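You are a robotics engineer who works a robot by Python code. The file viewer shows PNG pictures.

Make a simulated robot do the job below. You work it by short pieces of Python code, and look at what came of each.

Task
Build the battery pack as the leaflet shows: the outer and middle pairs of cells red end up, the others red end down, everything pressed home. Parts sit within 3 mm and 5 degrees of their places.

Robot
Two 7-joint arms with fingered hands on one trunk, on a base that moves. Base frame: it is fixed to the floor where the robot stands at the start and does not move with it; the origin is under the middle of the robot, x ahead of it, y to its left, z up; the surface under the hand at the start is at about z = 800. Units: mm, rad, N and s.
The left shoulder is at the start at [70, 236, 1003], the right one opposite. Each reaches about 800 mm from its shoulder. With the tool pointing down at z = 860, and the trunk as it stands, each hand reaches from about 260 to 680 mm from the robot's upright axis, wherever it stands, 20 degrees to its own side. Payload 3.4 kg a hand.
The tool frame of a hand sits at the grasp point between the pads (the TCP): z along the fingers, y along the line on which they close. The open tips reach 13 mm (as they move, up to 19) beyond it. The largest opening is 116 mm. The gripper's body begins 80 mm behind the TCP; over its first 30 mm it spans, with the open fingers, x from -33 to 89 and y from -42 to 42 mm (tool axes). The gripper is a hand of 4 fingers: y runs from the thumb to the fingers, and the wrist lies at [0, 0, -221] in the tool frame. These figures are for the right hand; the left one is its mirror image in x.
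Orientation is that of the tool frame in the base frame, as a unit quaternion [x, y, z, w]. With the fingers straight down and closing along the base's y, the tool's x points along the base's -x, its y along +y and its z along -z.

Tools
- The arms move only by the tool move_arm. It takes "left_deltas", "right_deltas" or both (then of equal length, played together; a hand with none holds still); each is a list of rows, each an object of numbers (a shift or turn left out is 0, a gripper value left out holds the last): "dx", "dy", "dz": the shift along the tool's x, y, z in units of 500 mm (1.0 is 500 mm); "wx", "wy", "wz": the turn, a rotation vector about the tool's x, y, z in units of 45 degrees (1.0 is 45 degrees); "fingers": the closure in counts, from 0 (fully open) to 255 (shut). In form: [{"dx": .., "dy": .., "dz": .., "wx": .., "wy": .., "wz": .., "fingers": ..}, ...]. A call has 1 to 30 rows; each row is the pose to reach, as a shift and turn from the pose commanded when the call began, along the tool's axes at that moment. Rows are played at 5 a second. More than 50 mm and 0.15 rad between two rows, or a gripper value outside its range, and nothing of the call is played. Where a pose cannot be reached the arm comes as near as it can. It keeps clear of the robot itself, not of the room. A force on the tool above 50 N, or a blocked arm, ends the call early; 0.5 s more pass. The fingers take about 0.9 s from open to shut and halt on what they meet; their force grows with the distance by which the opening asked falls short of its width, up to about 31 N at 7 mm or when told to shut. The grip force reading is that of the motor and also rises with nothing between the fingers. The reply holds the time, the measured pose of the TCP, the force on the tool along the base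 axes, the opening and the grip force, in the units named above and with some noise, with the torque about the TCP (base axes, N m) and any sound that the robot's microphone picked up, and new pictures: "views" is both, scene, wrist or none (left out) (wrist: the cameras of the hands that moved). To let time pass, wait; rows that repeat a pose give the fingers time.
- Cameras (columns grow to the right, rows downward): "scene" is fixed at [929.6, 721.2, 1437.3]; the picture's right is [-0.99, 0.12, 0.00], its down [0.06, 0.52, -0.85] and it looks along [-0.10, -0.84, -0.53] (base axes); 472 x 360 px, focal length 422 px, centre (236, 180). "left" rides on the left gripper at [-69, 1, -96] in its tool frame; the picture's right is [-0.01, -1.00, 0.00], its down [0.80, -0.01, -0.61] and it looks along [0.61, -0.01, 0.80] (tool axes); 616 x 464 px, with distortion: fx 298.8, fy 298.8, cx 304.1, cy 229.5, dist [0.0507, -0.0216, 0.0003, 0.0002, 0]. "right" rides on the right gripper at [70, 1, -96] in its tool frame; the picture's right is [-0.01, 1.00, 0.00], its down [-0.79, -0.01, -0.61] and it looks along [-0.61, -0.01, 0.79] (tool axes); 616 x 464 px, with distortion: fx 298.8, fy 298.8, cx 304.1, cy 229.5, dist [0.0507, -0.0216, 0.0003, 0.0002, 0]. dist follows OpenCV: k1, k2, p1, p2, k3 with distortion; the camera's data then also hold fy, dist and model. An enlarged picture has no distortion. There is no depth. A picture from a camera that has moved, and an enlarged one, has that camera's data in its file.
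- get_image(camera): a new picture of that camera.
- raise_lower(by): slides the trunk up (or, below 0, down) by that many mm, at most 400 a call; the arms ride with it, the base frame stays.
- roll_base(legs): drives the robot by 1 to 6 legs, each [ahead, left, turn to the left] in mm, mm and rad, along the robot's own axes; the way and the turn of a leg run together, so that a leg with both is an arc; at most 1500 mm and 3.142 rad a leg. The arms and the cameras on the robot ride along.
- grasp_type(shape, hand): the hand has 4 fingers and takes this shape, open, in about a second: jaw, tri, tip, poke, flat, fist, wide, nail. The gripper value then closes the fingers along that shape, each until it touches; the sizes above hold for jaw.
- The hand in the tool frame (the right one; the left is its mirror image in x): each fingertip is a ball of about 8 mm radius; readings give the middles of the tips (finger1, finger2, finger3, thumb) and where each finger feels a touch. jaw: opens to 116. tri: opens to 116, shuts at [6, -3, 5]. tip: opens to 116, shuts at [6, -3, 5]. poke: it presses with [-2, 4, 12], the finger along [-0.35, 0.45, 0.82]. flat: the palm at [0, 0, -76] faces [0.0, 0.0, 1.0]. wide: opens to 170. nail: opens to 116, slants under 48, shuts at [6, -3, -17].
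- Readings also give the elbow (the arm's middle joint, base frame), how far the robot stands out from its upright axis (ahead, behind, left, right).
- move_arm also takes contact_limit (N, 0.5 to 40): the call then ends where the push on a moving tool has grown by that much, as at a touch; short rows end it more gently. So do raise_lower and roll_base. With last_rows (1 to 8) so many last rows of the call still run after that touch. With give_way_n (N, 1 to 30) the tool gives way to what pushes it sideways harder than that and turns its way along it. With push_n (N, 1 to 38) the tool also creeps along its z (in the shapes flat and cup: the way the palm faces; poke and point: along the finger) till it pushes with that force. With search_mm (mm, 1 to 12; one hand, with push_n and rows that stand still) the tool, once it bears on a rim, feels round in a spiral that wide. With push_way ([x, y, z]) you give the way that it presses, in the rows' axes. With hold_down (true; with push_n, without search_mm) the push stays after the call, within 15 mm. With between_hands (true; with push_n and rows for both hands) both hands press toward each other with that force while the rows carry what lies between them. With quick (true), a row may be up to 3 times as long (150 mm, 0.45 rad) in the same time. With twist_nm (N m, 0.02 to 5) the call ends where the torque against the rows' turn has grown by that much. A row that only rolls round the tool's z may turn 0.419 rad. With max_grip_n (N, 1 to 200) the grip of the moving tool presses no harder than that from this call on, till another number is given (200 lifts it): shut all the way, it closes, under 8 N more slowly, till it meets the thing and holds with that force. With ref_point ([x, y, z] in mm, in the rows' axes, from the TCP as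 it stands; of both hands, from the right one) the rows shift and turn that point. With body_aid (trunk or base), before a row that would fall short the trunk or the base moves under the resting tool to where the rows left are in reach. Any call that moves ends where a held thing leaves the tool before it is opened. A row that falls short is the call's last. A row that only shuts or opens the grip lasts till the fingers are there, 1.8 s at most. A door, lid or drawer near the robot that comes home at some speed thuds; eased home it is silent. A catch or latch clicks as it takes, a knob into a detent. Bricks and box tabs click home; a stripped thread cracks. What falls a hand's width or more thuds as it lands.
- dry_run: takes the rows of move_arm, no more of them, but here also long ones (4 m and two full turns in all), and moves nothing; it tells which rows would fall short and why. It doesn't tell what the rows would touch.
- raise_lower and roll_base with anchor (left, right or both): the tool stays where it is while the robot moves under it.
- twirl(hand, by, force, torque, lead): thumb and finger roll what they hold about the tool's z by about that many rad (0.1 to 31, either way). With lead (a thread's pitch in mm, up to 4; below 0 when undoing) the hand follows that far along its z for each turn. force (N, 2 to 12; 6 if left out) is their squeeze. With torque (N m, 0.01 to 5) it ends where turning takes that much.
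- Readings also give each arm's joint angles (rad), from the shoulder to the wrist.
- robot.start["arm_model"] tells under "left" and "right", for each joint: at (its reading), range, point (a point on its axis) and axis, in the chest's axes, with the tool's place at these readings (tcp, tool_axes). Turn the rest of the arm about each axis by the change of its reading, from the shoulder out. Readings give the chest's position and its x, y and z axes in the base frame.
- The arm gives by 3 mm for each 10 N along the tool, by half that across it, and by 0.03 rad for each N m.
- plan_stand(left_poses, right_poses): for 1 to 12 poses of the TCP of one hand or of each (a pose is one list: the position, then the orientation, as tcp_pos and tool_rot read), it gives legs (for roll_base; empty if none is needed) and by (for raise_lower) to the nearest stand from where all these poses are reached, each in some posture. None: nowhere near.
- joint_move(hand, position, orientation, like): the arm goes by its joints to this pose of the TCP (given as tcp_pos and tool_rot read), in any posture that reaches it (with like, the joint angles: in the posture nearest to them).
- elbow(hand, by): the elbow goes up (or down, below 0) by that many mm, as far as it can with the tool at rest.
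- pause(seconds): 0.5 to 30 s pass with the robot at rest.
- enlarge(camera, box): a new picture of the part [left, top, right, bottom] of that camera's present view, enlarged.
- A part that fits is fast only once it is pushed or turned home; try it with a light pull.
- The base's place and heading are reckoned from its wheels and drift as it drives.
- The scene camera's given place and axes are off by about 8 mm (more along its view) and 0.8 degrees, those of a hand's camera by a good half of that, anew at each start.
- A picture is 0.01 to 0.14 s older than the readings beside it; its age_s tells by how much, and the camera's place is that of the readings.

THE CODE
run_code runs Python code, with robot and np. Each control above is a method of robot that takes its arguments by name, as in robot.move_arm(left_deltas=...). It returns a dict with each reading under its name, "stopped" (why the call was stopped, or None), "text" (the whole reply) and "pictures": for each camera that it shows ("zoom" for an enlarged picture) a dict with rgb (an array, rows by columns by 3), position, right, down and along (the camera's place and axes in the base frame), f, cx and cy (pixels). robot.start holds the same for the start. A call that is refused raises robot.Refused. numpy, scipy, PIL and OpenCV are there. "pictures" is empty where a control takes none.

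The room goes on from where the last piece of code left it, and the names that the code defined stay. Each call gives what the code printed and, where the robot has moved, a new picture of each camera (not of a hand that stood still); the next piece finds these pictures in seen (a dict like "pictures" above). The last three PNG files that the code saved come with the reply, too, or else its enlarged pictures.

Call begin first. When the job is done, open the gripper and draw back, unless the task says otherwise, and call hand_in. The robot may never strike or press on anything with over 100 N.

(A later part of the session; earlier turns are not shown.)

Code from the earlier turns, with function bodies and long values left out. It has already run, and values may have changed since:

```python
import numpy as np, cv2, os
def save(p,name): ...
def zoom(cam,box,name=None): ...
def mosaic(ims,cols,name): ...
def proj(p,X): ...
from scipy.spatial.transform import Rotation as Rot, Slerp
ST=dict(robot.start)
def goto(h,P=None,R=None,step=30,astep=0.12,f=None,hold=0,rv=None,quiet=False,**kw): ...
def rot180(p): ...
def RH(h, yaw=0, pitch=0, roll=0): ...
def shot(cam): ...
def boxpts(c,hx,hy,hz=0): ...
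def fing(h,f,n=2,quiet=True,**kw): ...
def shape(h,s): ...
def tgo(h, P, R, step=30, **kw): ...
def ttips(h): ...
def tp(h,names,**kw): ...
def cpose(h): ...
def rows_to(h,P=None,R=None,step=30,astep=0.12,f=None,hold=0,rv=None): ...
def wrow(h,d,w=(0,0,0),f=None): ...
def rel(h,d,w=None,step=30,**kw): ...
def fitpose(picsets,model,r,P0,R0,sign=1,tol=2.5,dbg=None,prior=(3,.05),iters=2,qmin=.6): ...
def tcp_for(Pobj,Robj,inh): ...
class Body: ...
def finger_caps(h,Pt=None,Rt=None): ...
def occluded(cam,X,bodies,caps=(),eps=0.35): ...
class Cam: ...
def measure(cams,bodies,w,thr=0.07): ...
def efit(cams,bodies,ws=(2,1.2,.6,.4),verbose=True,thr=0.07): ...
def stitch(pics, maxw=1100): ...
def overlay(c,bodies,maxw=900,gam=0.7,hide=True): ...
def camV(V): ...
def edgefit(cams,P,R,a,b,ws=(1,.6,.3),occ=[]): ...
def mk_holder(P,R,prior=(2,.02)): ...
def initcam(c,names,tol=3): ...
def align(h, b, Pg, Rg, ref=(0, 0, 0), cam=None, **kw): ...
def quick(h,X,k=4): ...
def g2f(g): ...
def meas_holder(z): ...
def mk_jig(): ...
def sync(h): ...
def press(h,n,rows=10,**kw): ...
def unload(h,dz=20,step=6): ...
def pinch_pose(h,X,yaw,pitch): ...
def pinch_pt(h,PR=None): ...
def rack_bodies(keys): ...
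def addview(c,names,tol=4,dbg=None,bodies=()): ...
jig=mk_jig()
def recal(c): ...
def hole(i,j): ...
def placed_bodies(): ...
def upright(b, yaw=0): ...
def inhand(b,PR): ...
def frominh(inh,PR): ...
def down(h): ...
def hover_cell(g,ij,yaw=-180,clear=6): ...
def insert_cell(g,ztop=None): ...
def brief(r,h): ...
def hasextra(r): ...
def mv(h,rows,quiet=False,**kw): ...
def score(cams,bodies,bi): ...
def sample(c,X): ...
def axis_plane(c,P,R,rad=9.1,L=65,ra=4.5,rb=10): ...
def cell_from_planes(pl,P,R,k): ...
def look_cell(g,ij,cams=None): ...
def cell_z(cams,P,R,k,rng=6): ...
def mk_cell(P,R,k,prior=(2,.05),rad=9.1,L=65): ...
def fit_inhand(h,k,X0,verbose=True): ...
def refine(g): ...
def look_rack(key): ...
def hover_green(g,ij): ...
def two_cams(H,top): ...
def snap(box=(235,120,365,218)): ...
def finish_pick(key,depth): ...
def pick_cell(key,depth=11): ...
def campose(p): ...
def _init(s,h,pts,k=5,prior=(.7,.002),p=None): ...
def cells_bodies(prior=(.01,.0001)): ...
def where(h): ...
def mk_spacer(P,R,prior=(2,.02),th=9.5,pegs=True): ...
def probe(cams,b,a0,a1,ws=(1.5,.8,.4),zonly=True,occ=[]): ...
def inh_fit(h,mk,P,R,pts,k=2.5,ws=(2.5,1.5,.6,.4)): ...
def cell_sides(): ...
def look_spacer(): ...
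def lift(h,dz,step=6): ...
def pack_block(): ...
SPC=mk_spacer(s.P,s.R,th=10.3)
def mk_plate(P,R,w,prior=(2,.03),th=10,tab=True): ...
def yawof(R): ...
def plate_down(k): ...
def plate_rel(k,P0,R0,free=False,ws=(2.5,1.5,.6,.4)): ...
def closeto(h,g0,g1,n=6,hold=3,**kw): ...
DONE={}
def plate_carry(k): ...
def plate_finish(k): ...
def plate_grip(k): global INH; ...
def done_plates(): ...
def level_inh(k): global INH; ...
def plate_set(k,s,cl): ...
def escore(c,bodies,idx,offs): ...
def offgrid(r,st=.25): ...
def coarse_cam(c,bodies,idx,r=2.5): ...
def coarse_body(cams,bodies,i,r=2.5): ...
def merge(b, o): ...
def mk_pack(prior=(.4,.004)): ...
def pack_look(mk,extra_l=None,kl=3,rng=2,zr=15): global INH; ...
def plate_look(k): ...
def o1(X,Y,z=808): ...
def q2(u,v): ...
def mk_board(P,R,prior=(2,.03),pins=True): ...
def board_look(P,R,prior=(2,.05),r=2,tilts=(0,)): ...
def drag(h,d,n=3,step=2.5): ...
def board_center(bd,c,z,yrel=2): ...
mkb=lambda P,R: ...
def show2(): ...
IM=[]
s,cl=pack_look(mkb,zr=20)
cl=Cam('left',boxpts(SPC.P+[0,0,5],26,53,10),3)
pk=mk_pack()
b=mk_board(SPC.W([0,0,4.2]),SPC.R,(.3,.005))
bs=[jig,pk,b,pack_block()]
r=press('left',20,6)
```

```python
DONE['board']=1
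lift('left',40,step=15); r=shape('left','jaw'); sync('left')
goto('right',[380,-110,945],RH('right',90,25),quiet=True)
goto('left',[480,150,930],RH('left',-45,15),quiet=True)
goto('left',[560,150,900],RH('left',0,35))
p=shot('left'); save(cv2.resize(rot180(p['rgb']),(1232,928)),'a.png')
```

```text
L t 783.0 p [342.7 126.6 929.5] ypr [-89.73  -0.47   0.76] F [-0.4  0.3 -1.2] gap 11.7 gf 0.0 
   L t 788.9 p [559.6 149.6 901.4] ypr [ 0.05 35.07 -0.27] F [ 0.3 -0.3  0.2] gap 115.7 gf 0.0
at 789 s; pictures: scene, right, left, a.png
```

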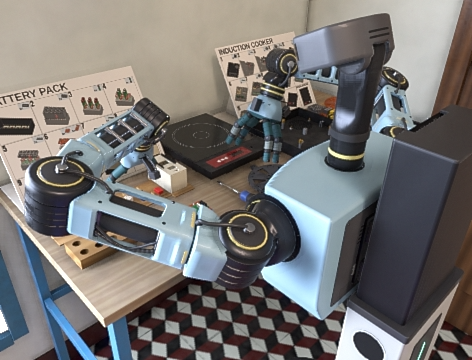

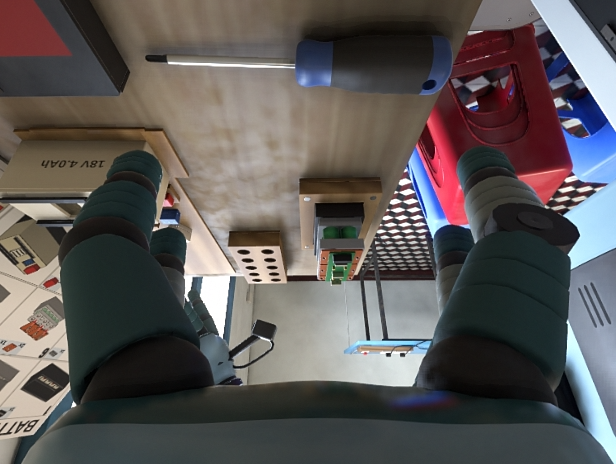

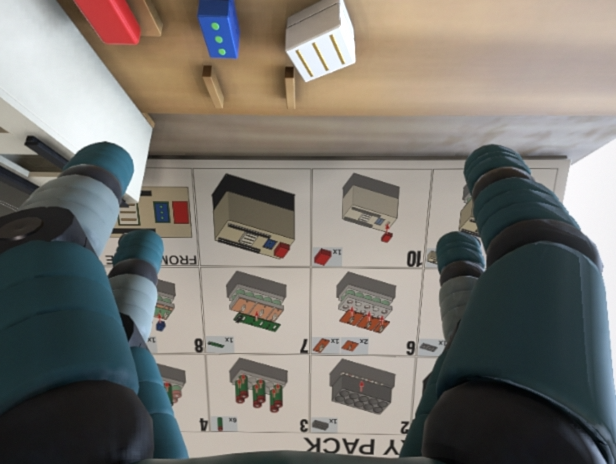

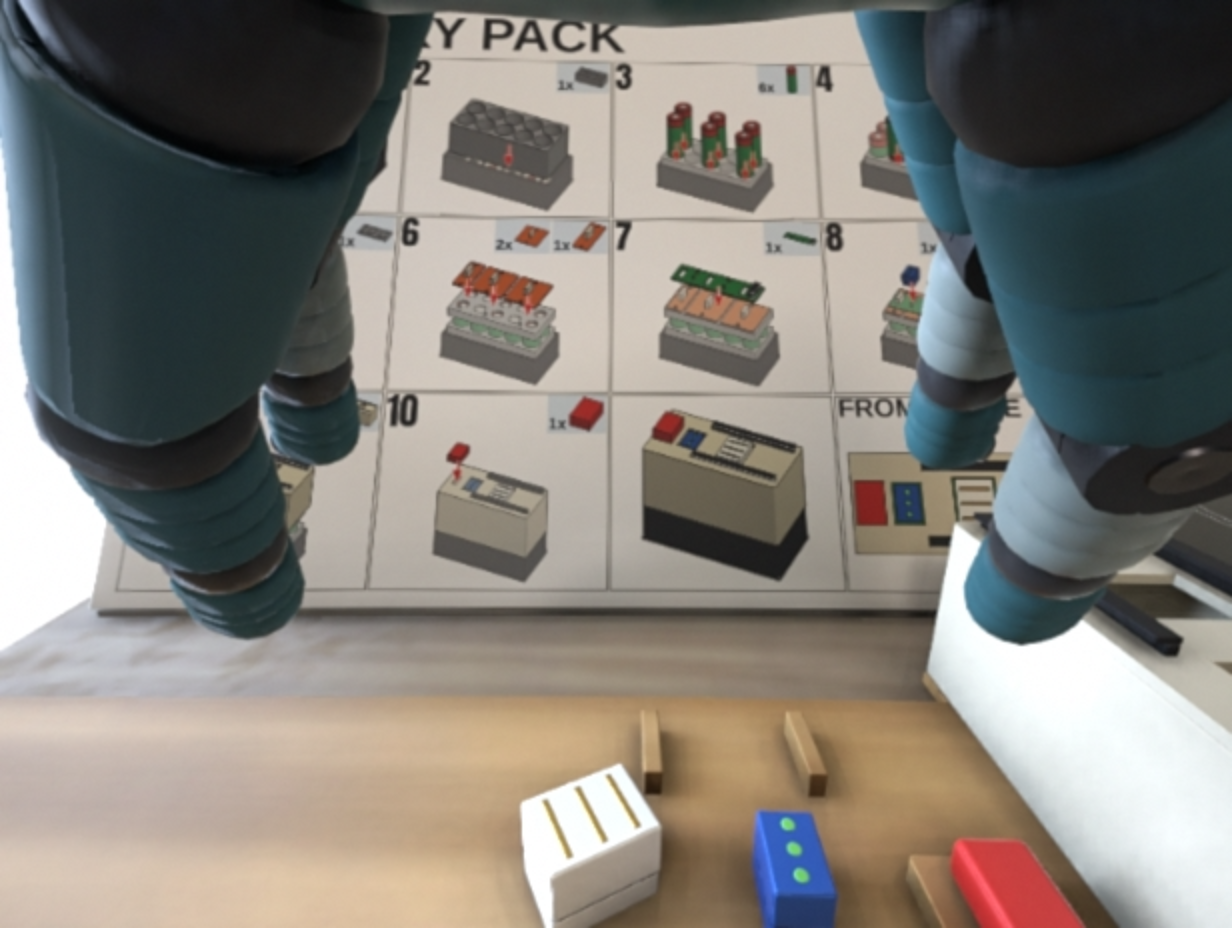

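```python
goto('left',[570,60,935],RH('left',0,35))
p=shot('left'); save(cv2.resize(rot180(p['rgb']),(1232,928)),'a.png')
```

```text
L t 790.2 p [568.8  60.6 935.2] ypr [-0.03 35.2  -0.19] F [-0.4  0.   0.4] gap 115.7 gf 0.0 
at 790 s; pictures: scene, left, a.png
```

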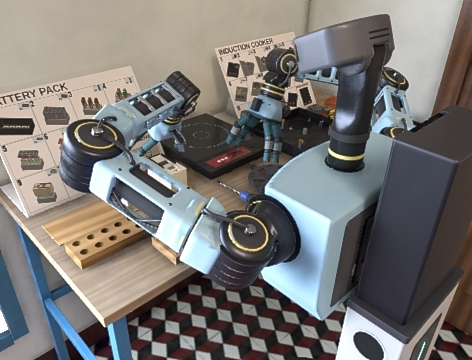

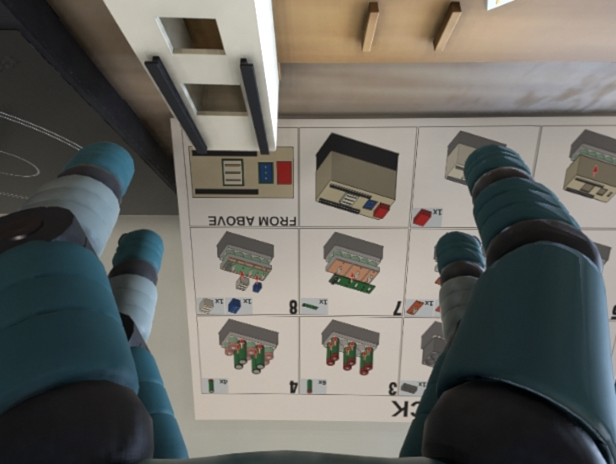

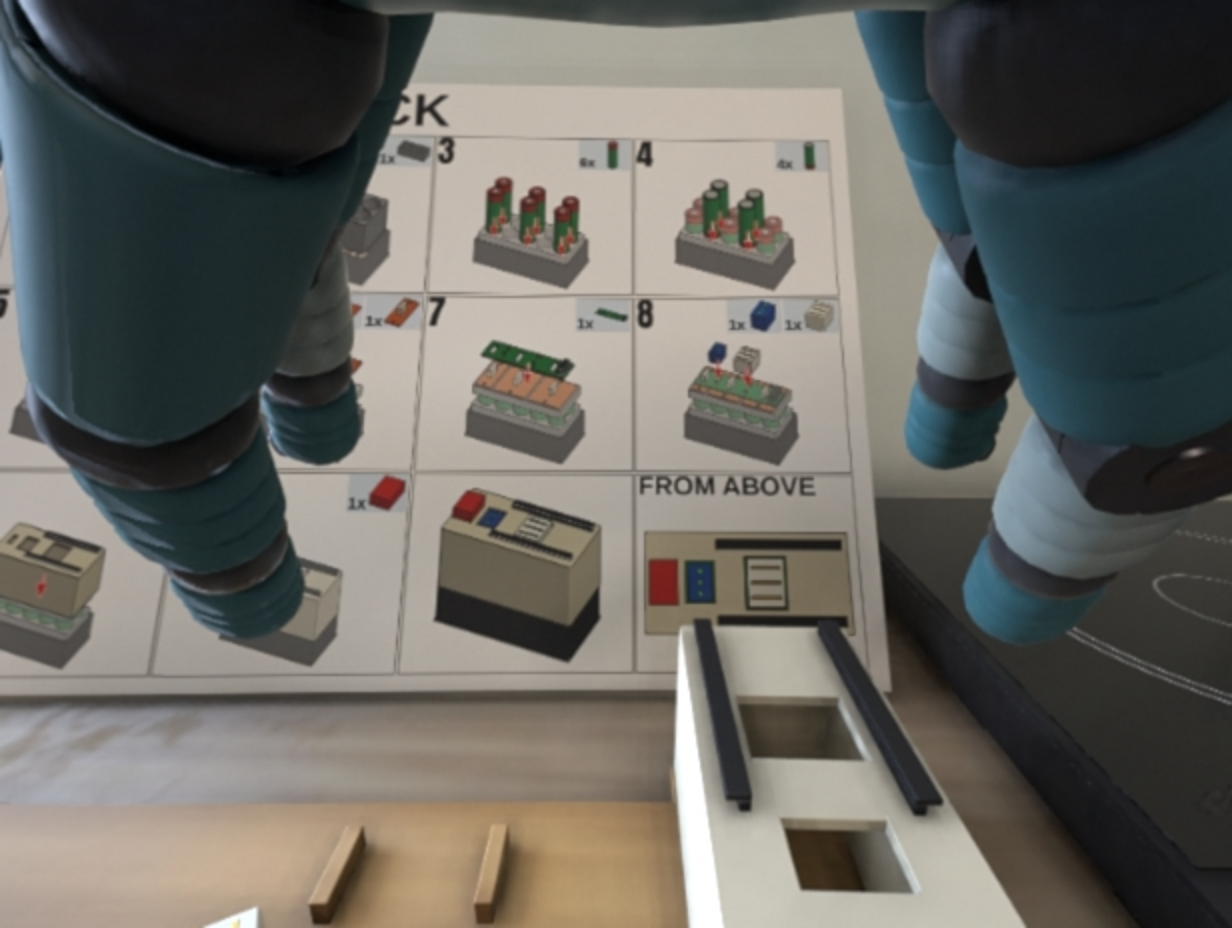

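```python
ims=[]
for b in [(188,228,304,316),(185,135,305,225),(300,128,420,220),(215,255,285,305)]:
    ims.append(cv2.resize(rot180(zoom('left',b)['rgb']),(900,680),interpolation=cv2.INTER_CUBIC))
mosaic(ims,2,'a.png')
```

```text
at 790 s; pictures: a.png
```

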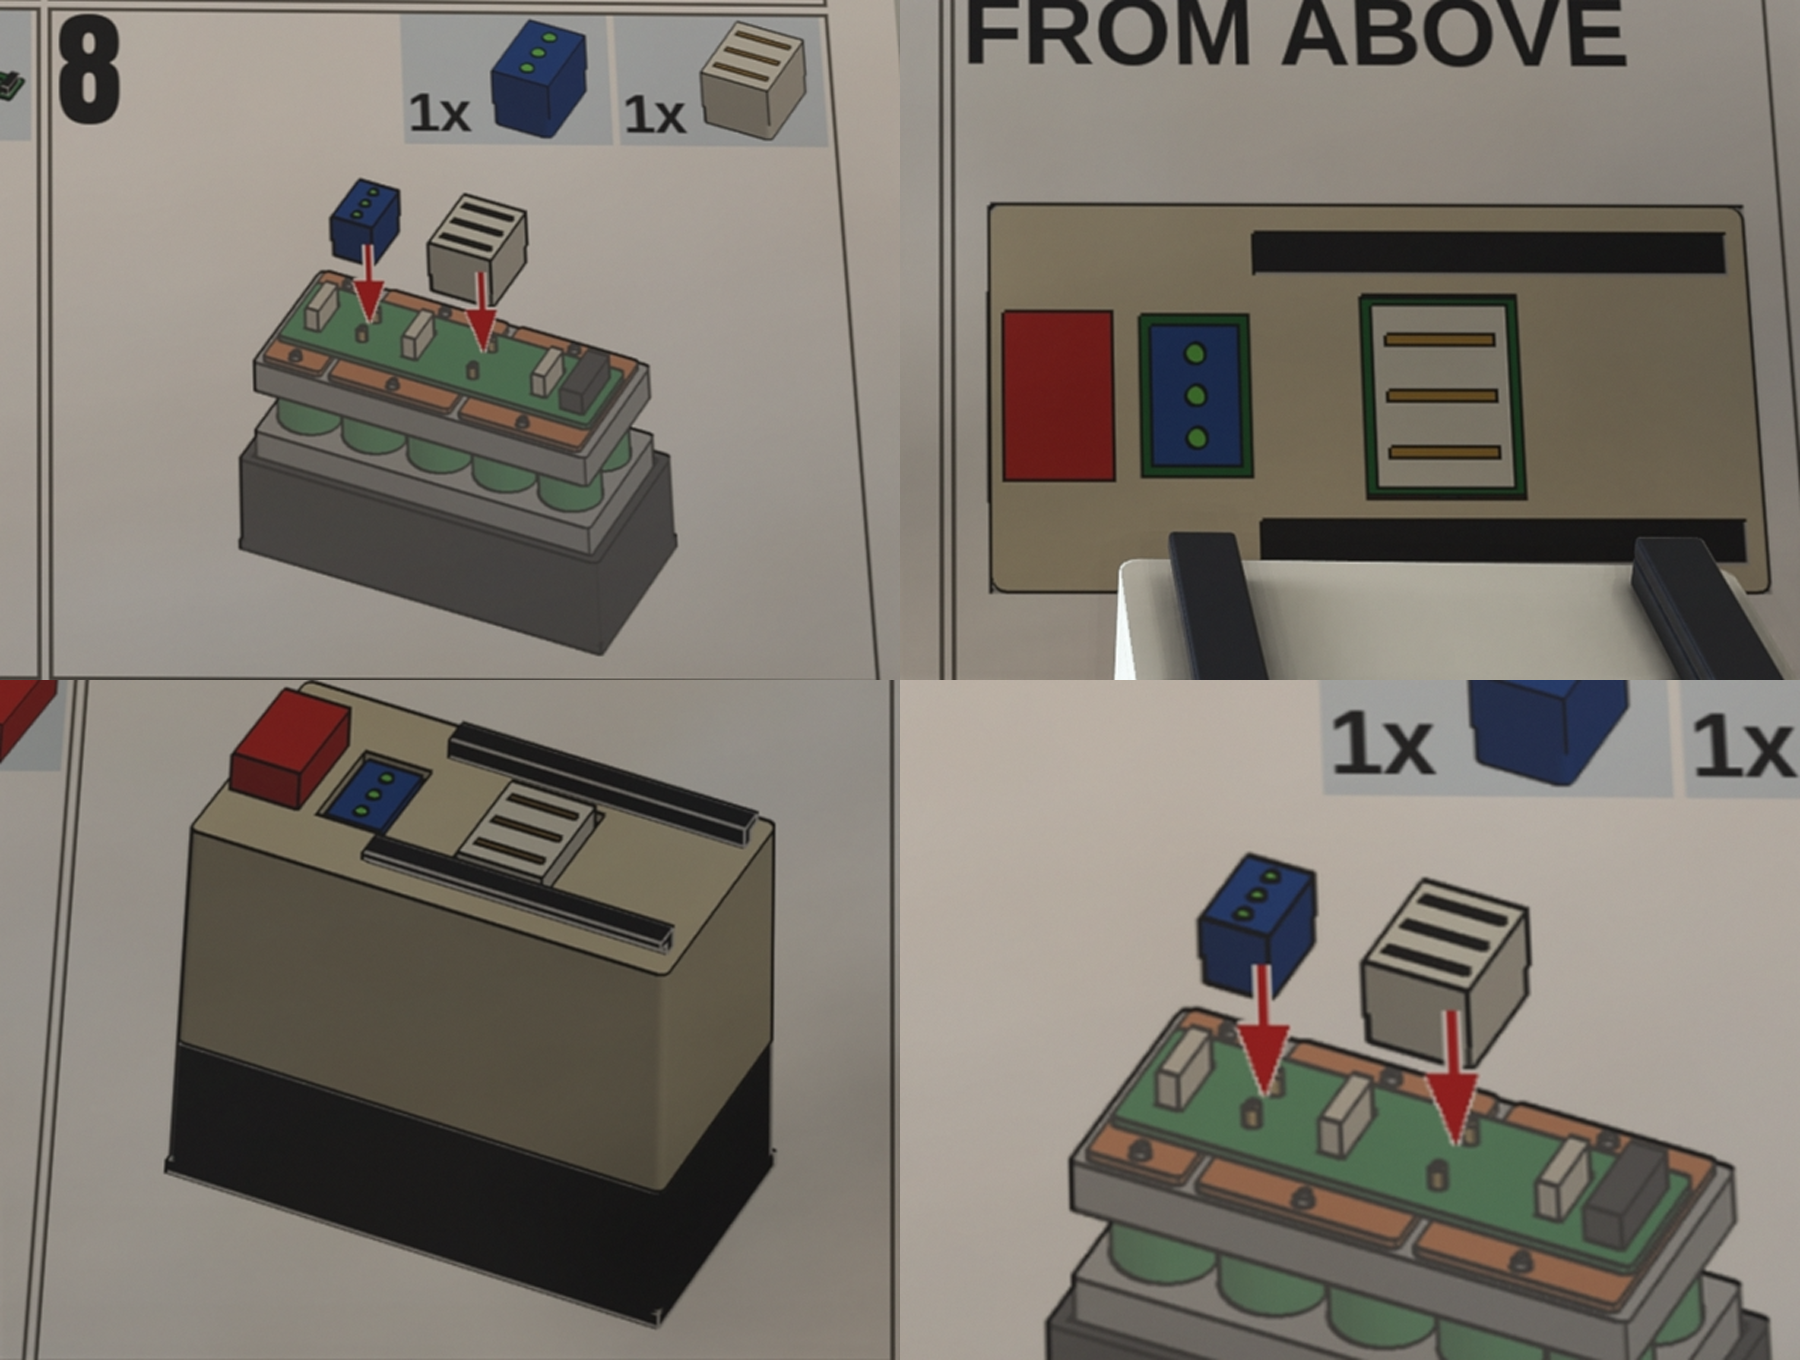

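```python
goto('left',[570,140,915],RH('left',0,15),quiet=True)
V=[]
def vw(): return Cam('left',[boxpts([559,158,812],18,18,10),boxpts([554,114,811],13,10,9),boxpts([547,69,812],18,14,12)],4,prior=(.6,.002))
goto('left',[572,138,862],RH('left',0,12)); V.append(vw())
goto('left',[562,135,862],RH('left',-45,15)); V.append(vw())
goto('left',[555,125,855],RH('left',-90,20)); V.append(vw())
ims=[overlay(c,[],660) for c in V]; mosaic(ims,3,'a.png')
```

```text
L t 792.3 p [572.9 139.3 863.3] ypr [ 0.14 12.06  0.04] F [0.6 0.2 0.6] gap 115.7 gf 0.0 
   L t 794.2 p [561.3 136.3 861.3] ypr [-44.74  14.9    0.04] F [0.8 0.  0.1] gap 115.7 gf 0.0 
   L t 796.0 p [555.4 124.  854.8] ypr [-90.24  20.15   0.1 ] F [0.6 0.3 0.2] gap 115.7 gf 0.0
at 796 s; pictures: scene, left, a.png
```

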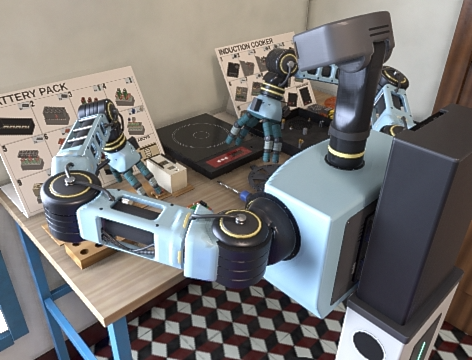

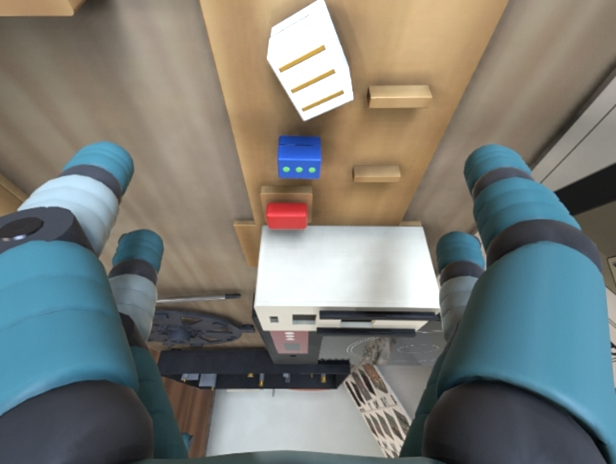

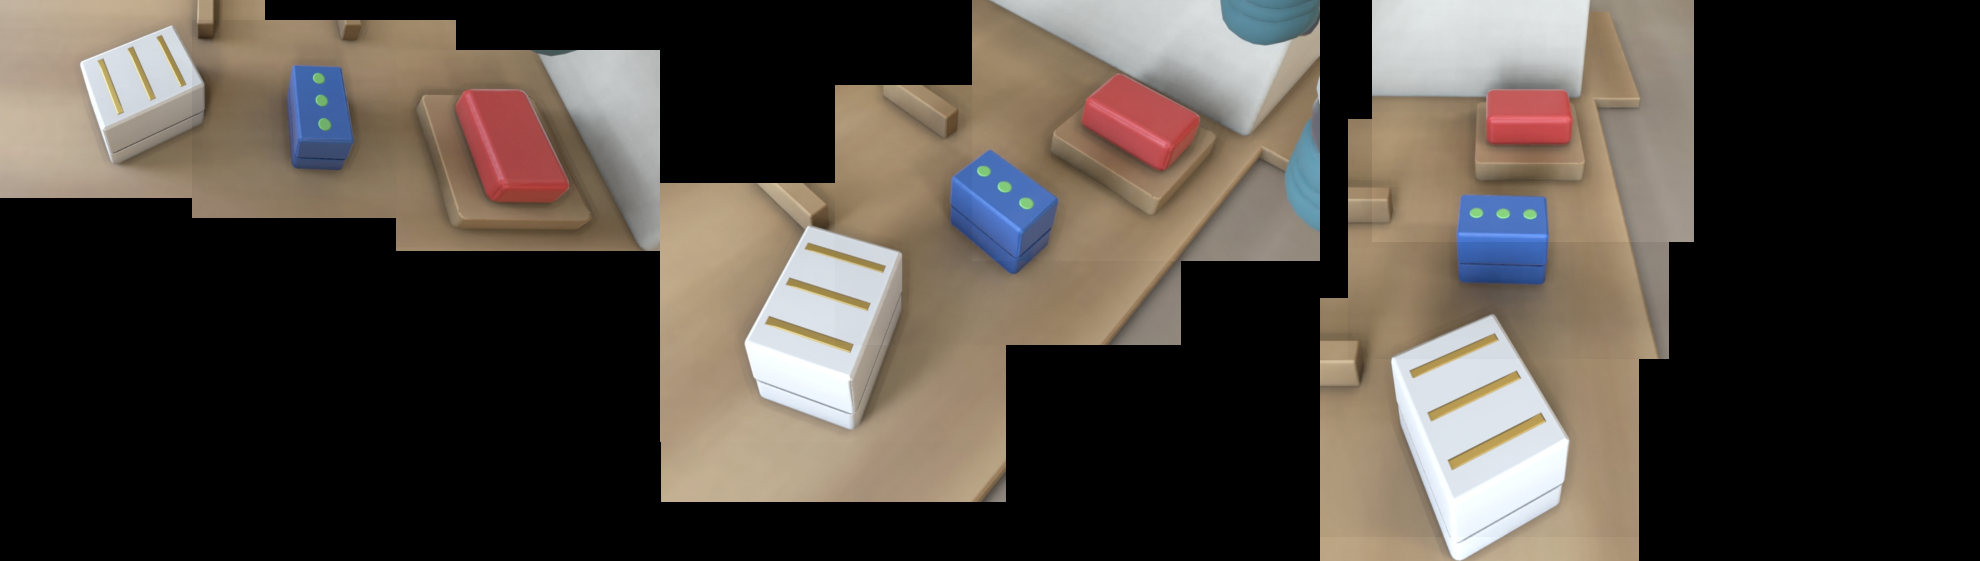

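```python
DIM=dict(blue=[20,13,15,9],white=[26,19.4,18,12],red=[24,16,8])
def mk_blue(P,R,prior=(1,.03)):
    lx,ly,H,sm=DIM['blue']; b=Body('blue',P,R,prior); k=dict(step=1,trim=1.5)
    b.box(lx,ly,-sm,0,**k); b.box(lx-.4,ly-.4,-H,-sm,**k)
    for x in(-6,0,6): b.circ([x,0,0.1],1.5,14)
    return b
def mk_white(P,R,prior=(1,.03)):
    lx,ly,H,sm=DIM['white']; b=Body('white',P,R,prior); k=dict(step=1,trim=1.5)
    b.box(lx,ly,-sm,0,**k); b.box(lx-.4,ly-.4,-H,-sm,**k)
    for x in(-8,0,8): b.rect(1.8,16,0,c=(x,0),step=1,trim=.6)
    return b
def mk_red(P,R,prior=(1,.03)):
    lx,ly,H=DIM['red']; b=Body('red',P,R,prior); b.box(lx,ly,-H,0,step=1,trim=2); return b
Rz=lambda a:Rot.from_euler('z',a,degrees=True)
bl=mk_blue([554,114,818],Rz(-2),(2,[.002,.002,.05])); wh=mk_white([559,158.5,821.3],Rz(117),(2,[.002,.002,.05])); rd=mk_red([547,69,818],Rz(0),(3,[.002,.002,.05]))
bs=[bl,wh,rd]
for c in V: c.D[:]=0
for i in range(3): coarse_body(V,bs,i,2.5)
for c in V: coarse_cam(c,bs,[0,1],2)
efit(V,bs,ws=(1.5,1,.6,.4))
for i,c in enumerate(V): save(overlay(c,bs,1500),'abc'[i]+'.png')
```

```text
edges {('left', 'blue'): (595, 0.55), ('left', 'white'): (957, 0.65), ('left', 'red'): (330, 0.53)}
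   blue P [554.91 114.55 819.  ] yaw,ry,rx [-1.2   0.06  0.05] sd [0.39 0.39 0.36] [0.1  0.1  0.21]
   white P [559.69 158.65 822.72] yaw,ry,rx [116.91  -0.06   0.  ] sd [0.38 0.38 0.35] [0.09 0.09 0.11]
   red P [547.57  69.71 817.16] yaw,ry,rx [ 0.31  0.04 -0.06] sd [0.4  0.4  0.38] [0.1  0.11 0.25]
   cam left tcp off [0.42 0.44 1.04] [ 0.13 -0.1  -0.21]
   cam left tcp off [ 0.45 -0.26 -0.49] [-0.03 -0.05 -0.03]
   cam left tcp off [-0.29 -0.51 -0.57] [-0.13  0.02  0.24]
at 796 s; pictures: a.png, b.png, c.png
```

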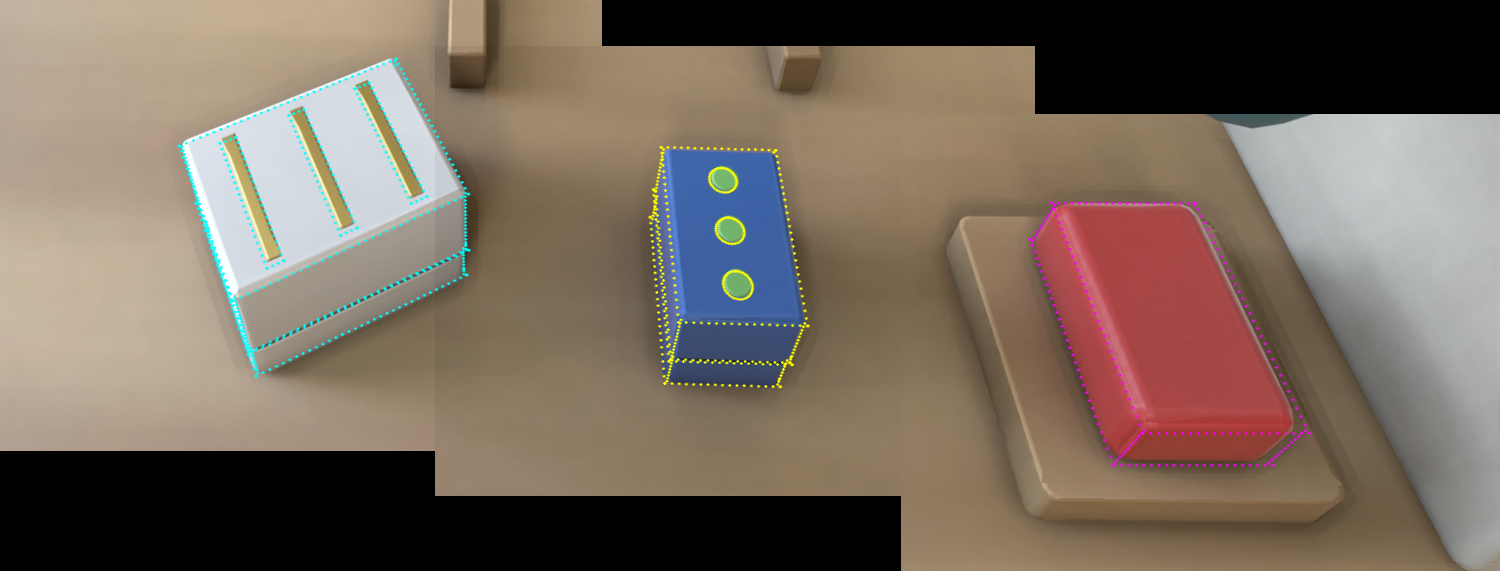

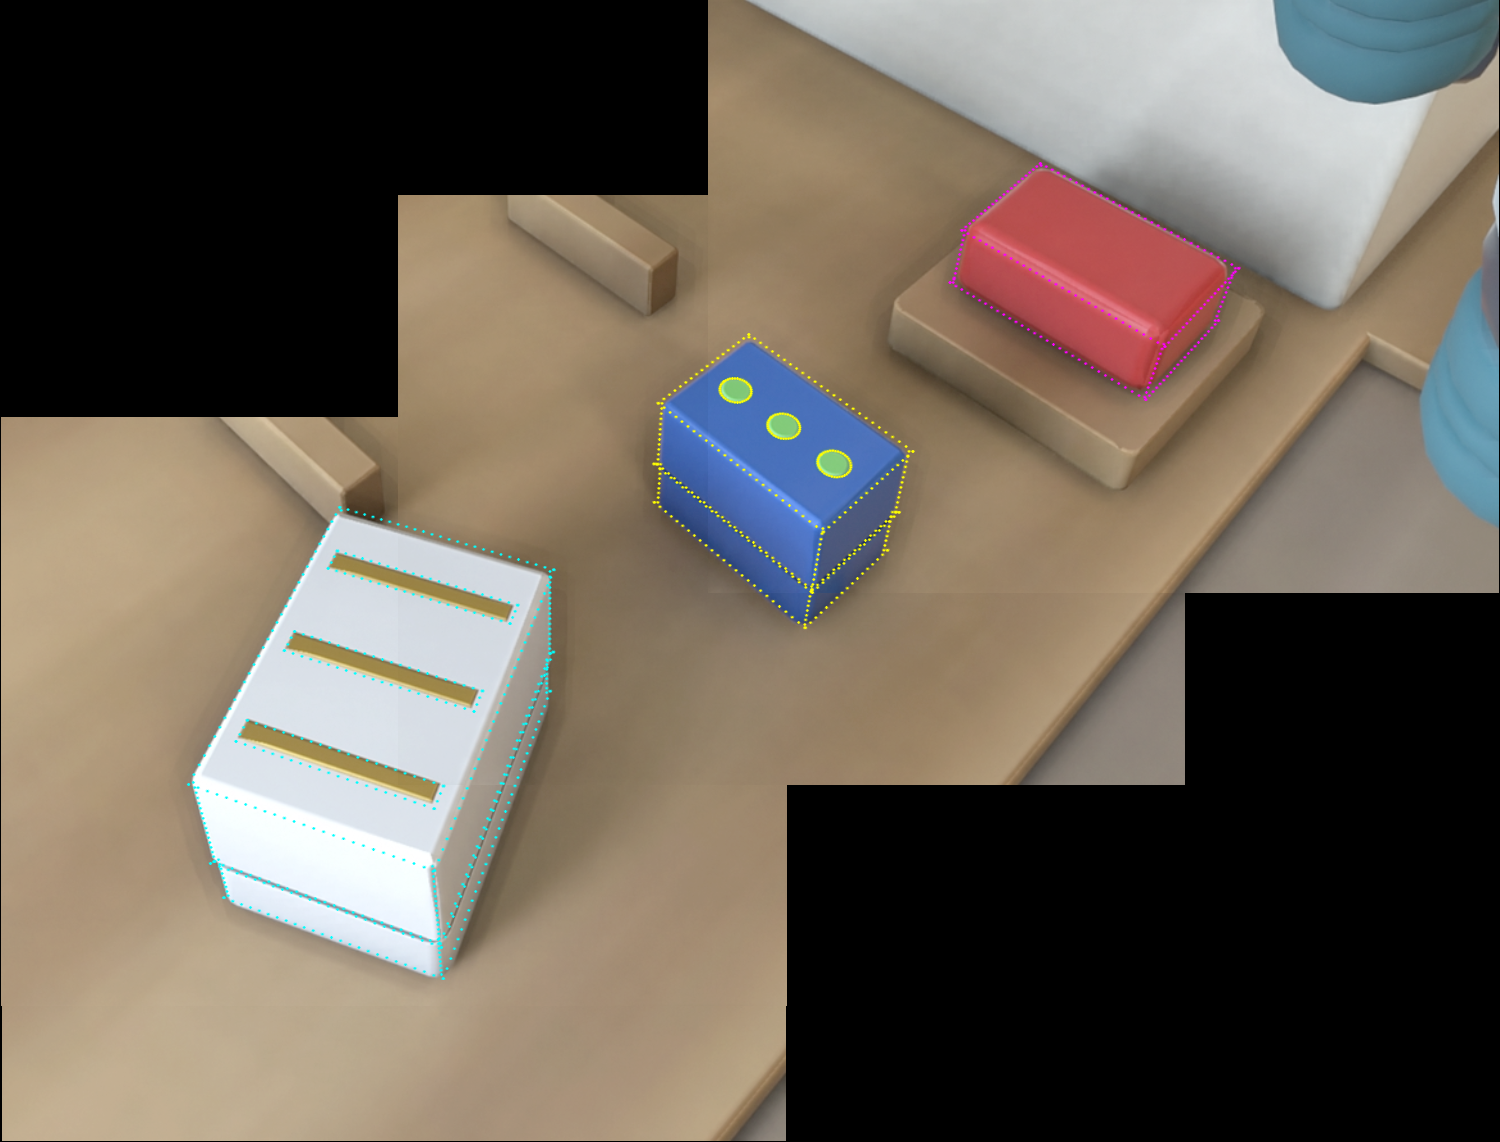

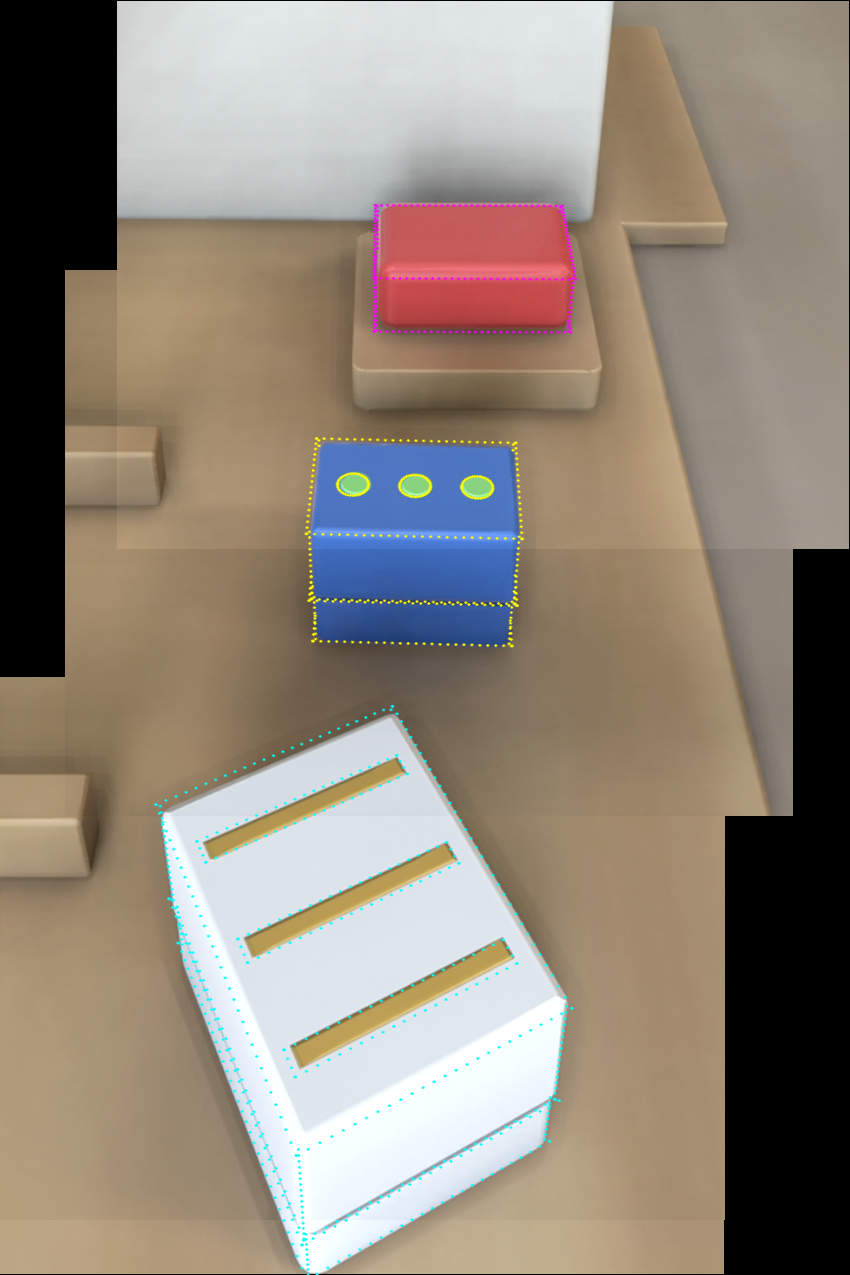

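```python
PP=dict(blue=np.array([19.7,12.7,-.15,19.8,12.8,-9,19.6,12.6,-15,1.5,6,.1]),white=np.array([25.4,19.4,-.15,25.6,19.6,-12,25.4,19.2,-18,1.6,8,.1,15.5]),red=np.array([23.4,15.4,-.3,23.4,15.4,-7.7]))
def nseg(b,a,c,n,trim):
    a=np.array(a,float); c=np.array(c,float); L=np.linalg.norm(c-a); t=(c-a)/L
    b.pts=np.r_[b.pts,a+np.outer(np.linspace(trim,L-trim,n),t)]; b.tan=np.r_[b.tan,np.tile(t,(n,1))]; b.segs.append(np.array([a,c]))
def nrect(b,lx,ly,z,nx,ny,trim=1.5,c=(0,0)):
    q=[[c[0]+a*lx/2,c[1]+s*ly/2,z] for a,s in((1,1),(1,-1),(-1,-1),(-1,1))]
    for i in range(4):
        n=ny if i%2==0 else nx
        if n: nseg(b,q[i],q[(i+1)%4],n,trim)
def mk_plug(kind,P,R,prior=(1,.03),p=None):
    p=PP[kind] if p is None else p; b=Body(kind,P,R,prior)
    if kind=='red':
        nrect(b,p[0],p[1],p[2],20,12,2); nrect(b,p[3],p[4],p[5],20,12,2); b.box(24,16,-8,0,edges=False)
        for a in(1,-1):
            for s in(1,-1): nseg(b,[a*11.65,s*7.65,-8],[a*11.65,s*7.65,0],5,1.5)
        return b
    nx,ny=(17,10) if kind=='blue' else (22,16)
    for i in(0,3,6): nrect(b,p[i],p[i+1],p[i+2],nx,ny)
    for a in(1,-1):
        for s in(1,-1):
            nseg(b,[a*(p[0]/2),s*(p[1]/2),p[5]],[a*(p[0]/2),s*(p[1]/2),0],8,1); nseg(b,[a*(p[6]/2-.2),s*(p[7]/2-.2),p[8]],[a*(p[6]/2-.2),s*(p[7]/2-.2),p[5]],4,1)
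    lx,ly,H,sm=DIM[kind]; b.box(lx-.2,ly-.2,-sm,0,edges=False); b.box(lx-.6,ly-.6,-H,-sm+.5,edges=False)
    for x in(-1,0,1):
        if kind=='blue': b.circ([x*p[10],0,p[11]],p[9],14)
        else: nrect(b,p[9],p[12],p[11],2,14,.4,c=(x*p[10],0))
    return b
def pfit(cams,bs,i,w=.5):
    kind=bs[i].name; b=bs[i]; M=[m for m in measure(cams,bs,w) if m['bi']==i]
    for m in M: m['k']=np.linalg.norm(m['m'][:,None]-b.pts[None],axis=2).argmin(1)
    p0=PP[kind].copy()
    def res(p):
        q=mk_plug(kind,b.P,b.R,p=p)
        return np.r_[np.concatenate([((proj(cams[m['ci']].pic(m['pi']),q.W(q.pts[m['k']]))-m['e'])*m['n']).sum(1)/m['sc'] for m in M]),(p-p0)*.25]
    from scipy.optimize import least_squares
    s=least_squares(res,p0,loss='cauchy',f_scale=.1); PP[kind]=s.x; bs[i]=mk_plug(kind,b.P,b.R,b.prior)
bs=[mk_plug(b.name,b.P,b.R,b.prior) for b in bs]
for it in range(3):
    efit(V,bs,ws=(.6,.4),verbose=False)
    for i in range(3): pfit(V,bs,i,.6 if it==0 else .4)
efit(V,bs,ws=(.4,)); print(PP)
for i,c in enumerate(V[1:]): save(overlay(c,bs,1500),'abc'[i]+'.png')
```

```text
edges {('left', 'blue'): (531, 0.86), ('left', 'white'): (812, 0.76), ('left', 'red'): (277, 0.81)}
   blue P [554.28 115.08 820.  ] yaw,ry,rx [-1.63  0.05  0.02] sd [0.38 0.38 0.35] [0.1  0.1  0.17]
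   white P [559.26 158.67 823.23] yaw,ry,rx [117.03  -0.25   0.07] sd [0.38 0.38 0.34] [0.08 0.09 0.11]
   red P [546.81  71.54 819.11] yaw,ry,rx [ 0.22  0.04 -0.08] sd [0.39 0.39 0.37] [0.11 0.11 0.21]
   cam left tcp off [0.62 0.78 0.16] [ 0.01 -0.02 -0.05]
   cam left tcp off [ 0.19 -0.38 -0.26] [-0.02 -0.06 -0.  ]
   cam left tcp off [-0.75 -0.46  0.14] [-0.01  0.08  0.04]
{'blue': array([ 19.38,  12.65,  -0.39,  19.58,  12.2 ,  -9.32,  19.52,  12.51, -15.  ,   1.46,   5.88,   0.24]), 'white': array([ 25.23,  19.52,  -0.12,  25.55,  19.63, -12.15,  25.44,  19.35, -18.28,   1.41,   7.83,   0.41,  15.67]), 'red': array([23.4 , 15.4 , -0.26, 23.21, 15.45, -7.66])}
at 796 s; pictures: a.png, b.png
```

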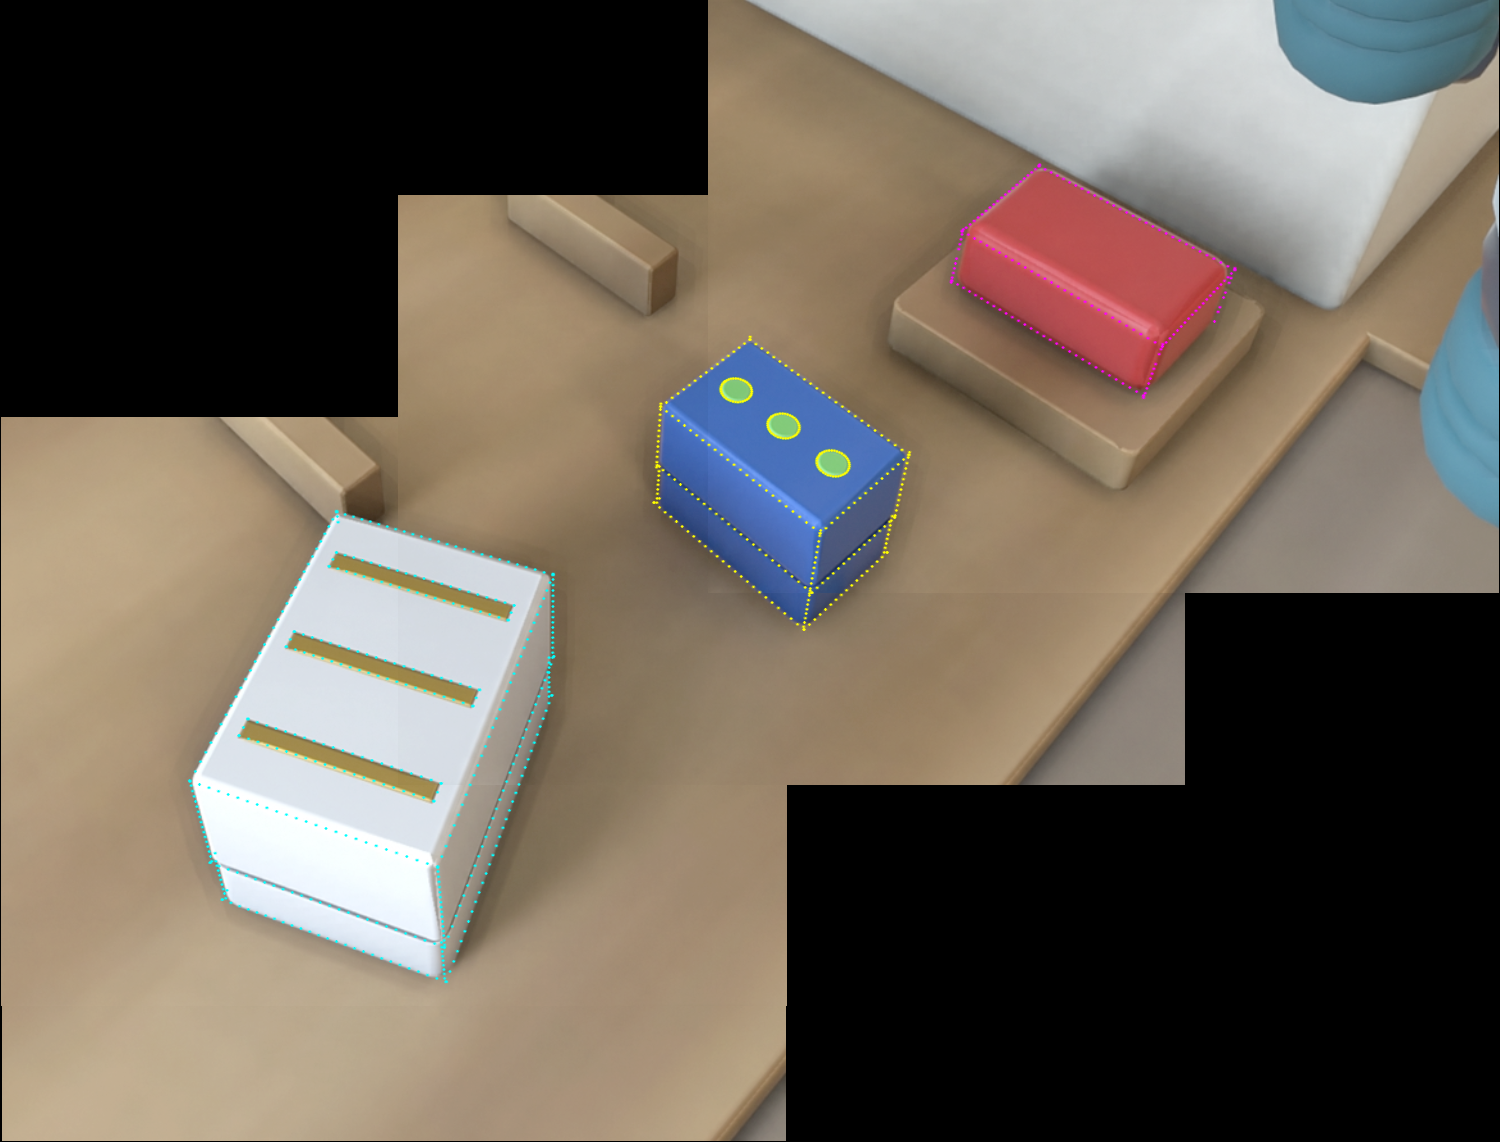

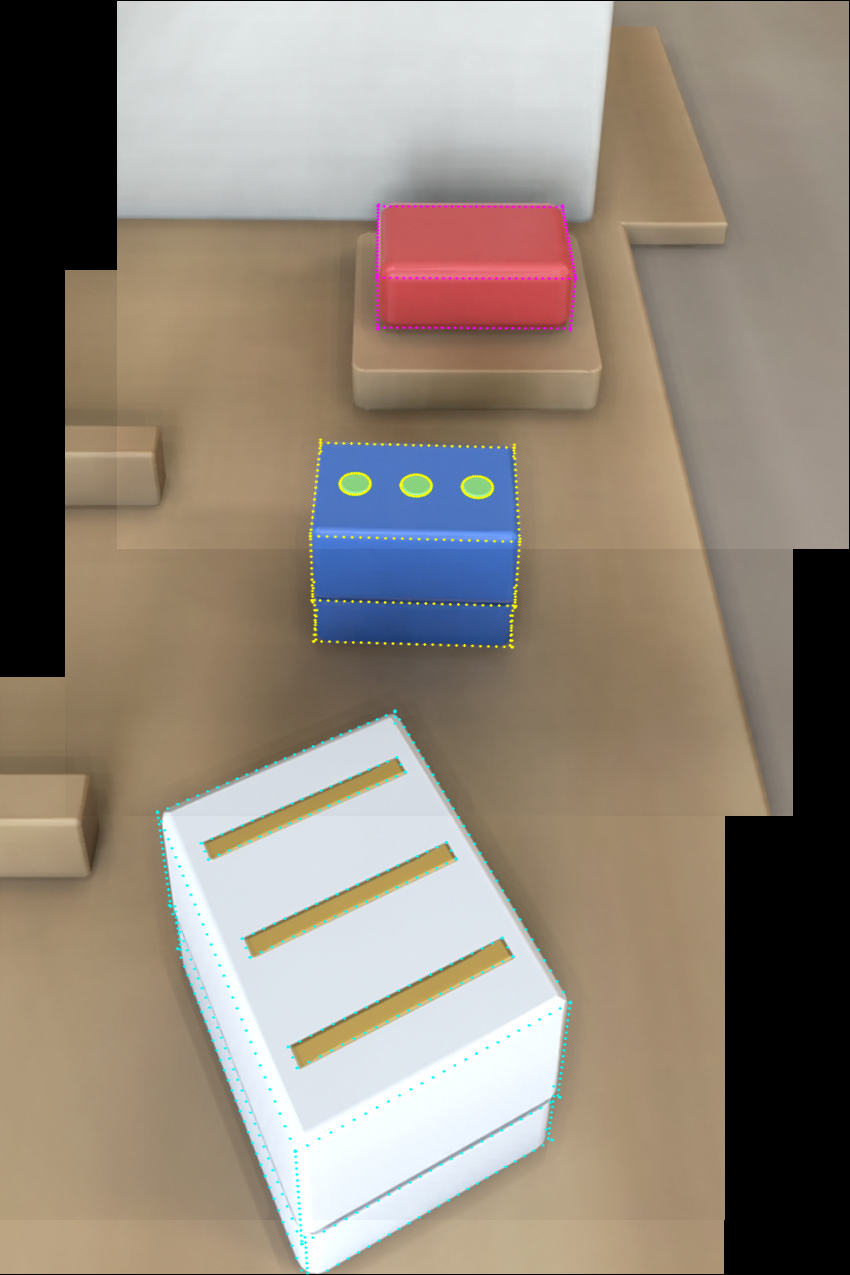

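```python
PP['blue']=np.array([19.75,12.85,-.35,19.95,12.6,-9.5,19.9,12.75,-15.3,1.5,6,.25]); PP['white']=np.array([25.75,19.85,-.15,26,20,-12.4,25.9,19.75,-18.6,1.45,8,.42,16])
DIM['blue']=[20,13,15.3,9.5]; DIM['white']=[26,20,18.6,12.4]
bs=[mk_plug(b.name,b.P,b.R,b.prior) for b in bs]; efit(V,bs,ws=(.6,.4))
TB={b.name:(b.P.copy(),b.R) for b in bs}
def part_look(kind,P,R,prior=(1.5,[.003,.003,.03]),r=2,k=4,h='left'):
    c=Cam(h,boxpts(np.array(P)+[0,0,-8],20,18,12),k,prior=(.001,.00001)); b=mk_plug(kind,P,R,prior)
    others=[mk_plug(n,*TB[n],prior=(.01,.0001)) for n in TB if n!=kind]
    for o in others: o.pts=o.pts[:0]; o.tan=o.tan[:0]; o.segs=[]
    coarse_body([c],[b]+others,0,r); efit([c],[b]+others,ws=(1,.6,.4),verbose=False)
    print(' ',kind,b.P,b.R.as_euler('ZYX',degrees=True),'score',score([c],[b]+others,0),'| top-pinch',b.P-pinch_pt(h,(c.P0,c.R0))); IM.append(overlay(c,[b],900)); return b,c
fing('left',g2f(33),n=3)
Pb,Rb=TB['blue']
goto('left',*pinch_pose('left',[Pb[0],Pb[1],838],-90+yawof(Rb),30),step=8)
IM=[]; b,c=part_look('blue',Pb,Rb); print(ST['left_fingertips'])
save(IM[0],'a.png')
```

```text
edges {('left', 'blue'): (541, 0.85), ('left', 'white'): (817, 0.75), ('left', 'red'): (276, 0.61)}
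   blue P [554.83 113.97 818.26] yaw,ry,rx [-1.65  0.04 -0.02] sd [0.38 0.38 0.35] [0.1  0.1  0.17]
   white P [559.9  158.31 821.5 ] yaw,ry,rx [117.04  -0.28   0.07] sd [0.38 0.38 0.34] [0.09 0.09 0.11]
   red P [547.32  69.99 817.46] yaw,ry,rx [ 0.22  0.03 -0.09] sd [0.4  0.41 0.38] [0.11 0.11 0.22]
   cam left tcp off [0.19 0.11 0.24] [ 0.04  0.02 -0.03]
   cam left tcp off [-0.17 -0.11 -0.03] [ 0.01 -0.03  0.  ]
   cam left tcp off [-0.18  0.25  0.18] [-0.02  0.03  0.02]
   L t 799.3 p [554.7 100.6 852.2] ypr [-91.53  29.78  -0.35] F [-0.2 -0.1  0.1] gap 32.0 gf 0.0 
  blue [554.8  113.95 818.85] [-1.55  0.05 -0.05] score [164] | top-pinch [ -0.99  -0.78 -20.2 ]
[[-19.6, 24.5, 4.8], [18.8, 24.0, 5.1], [19.0, -24.3, 4.6], [-19.1, -25.3, 4.7]]
at 799 s; pictures: scene, left, a.png
```

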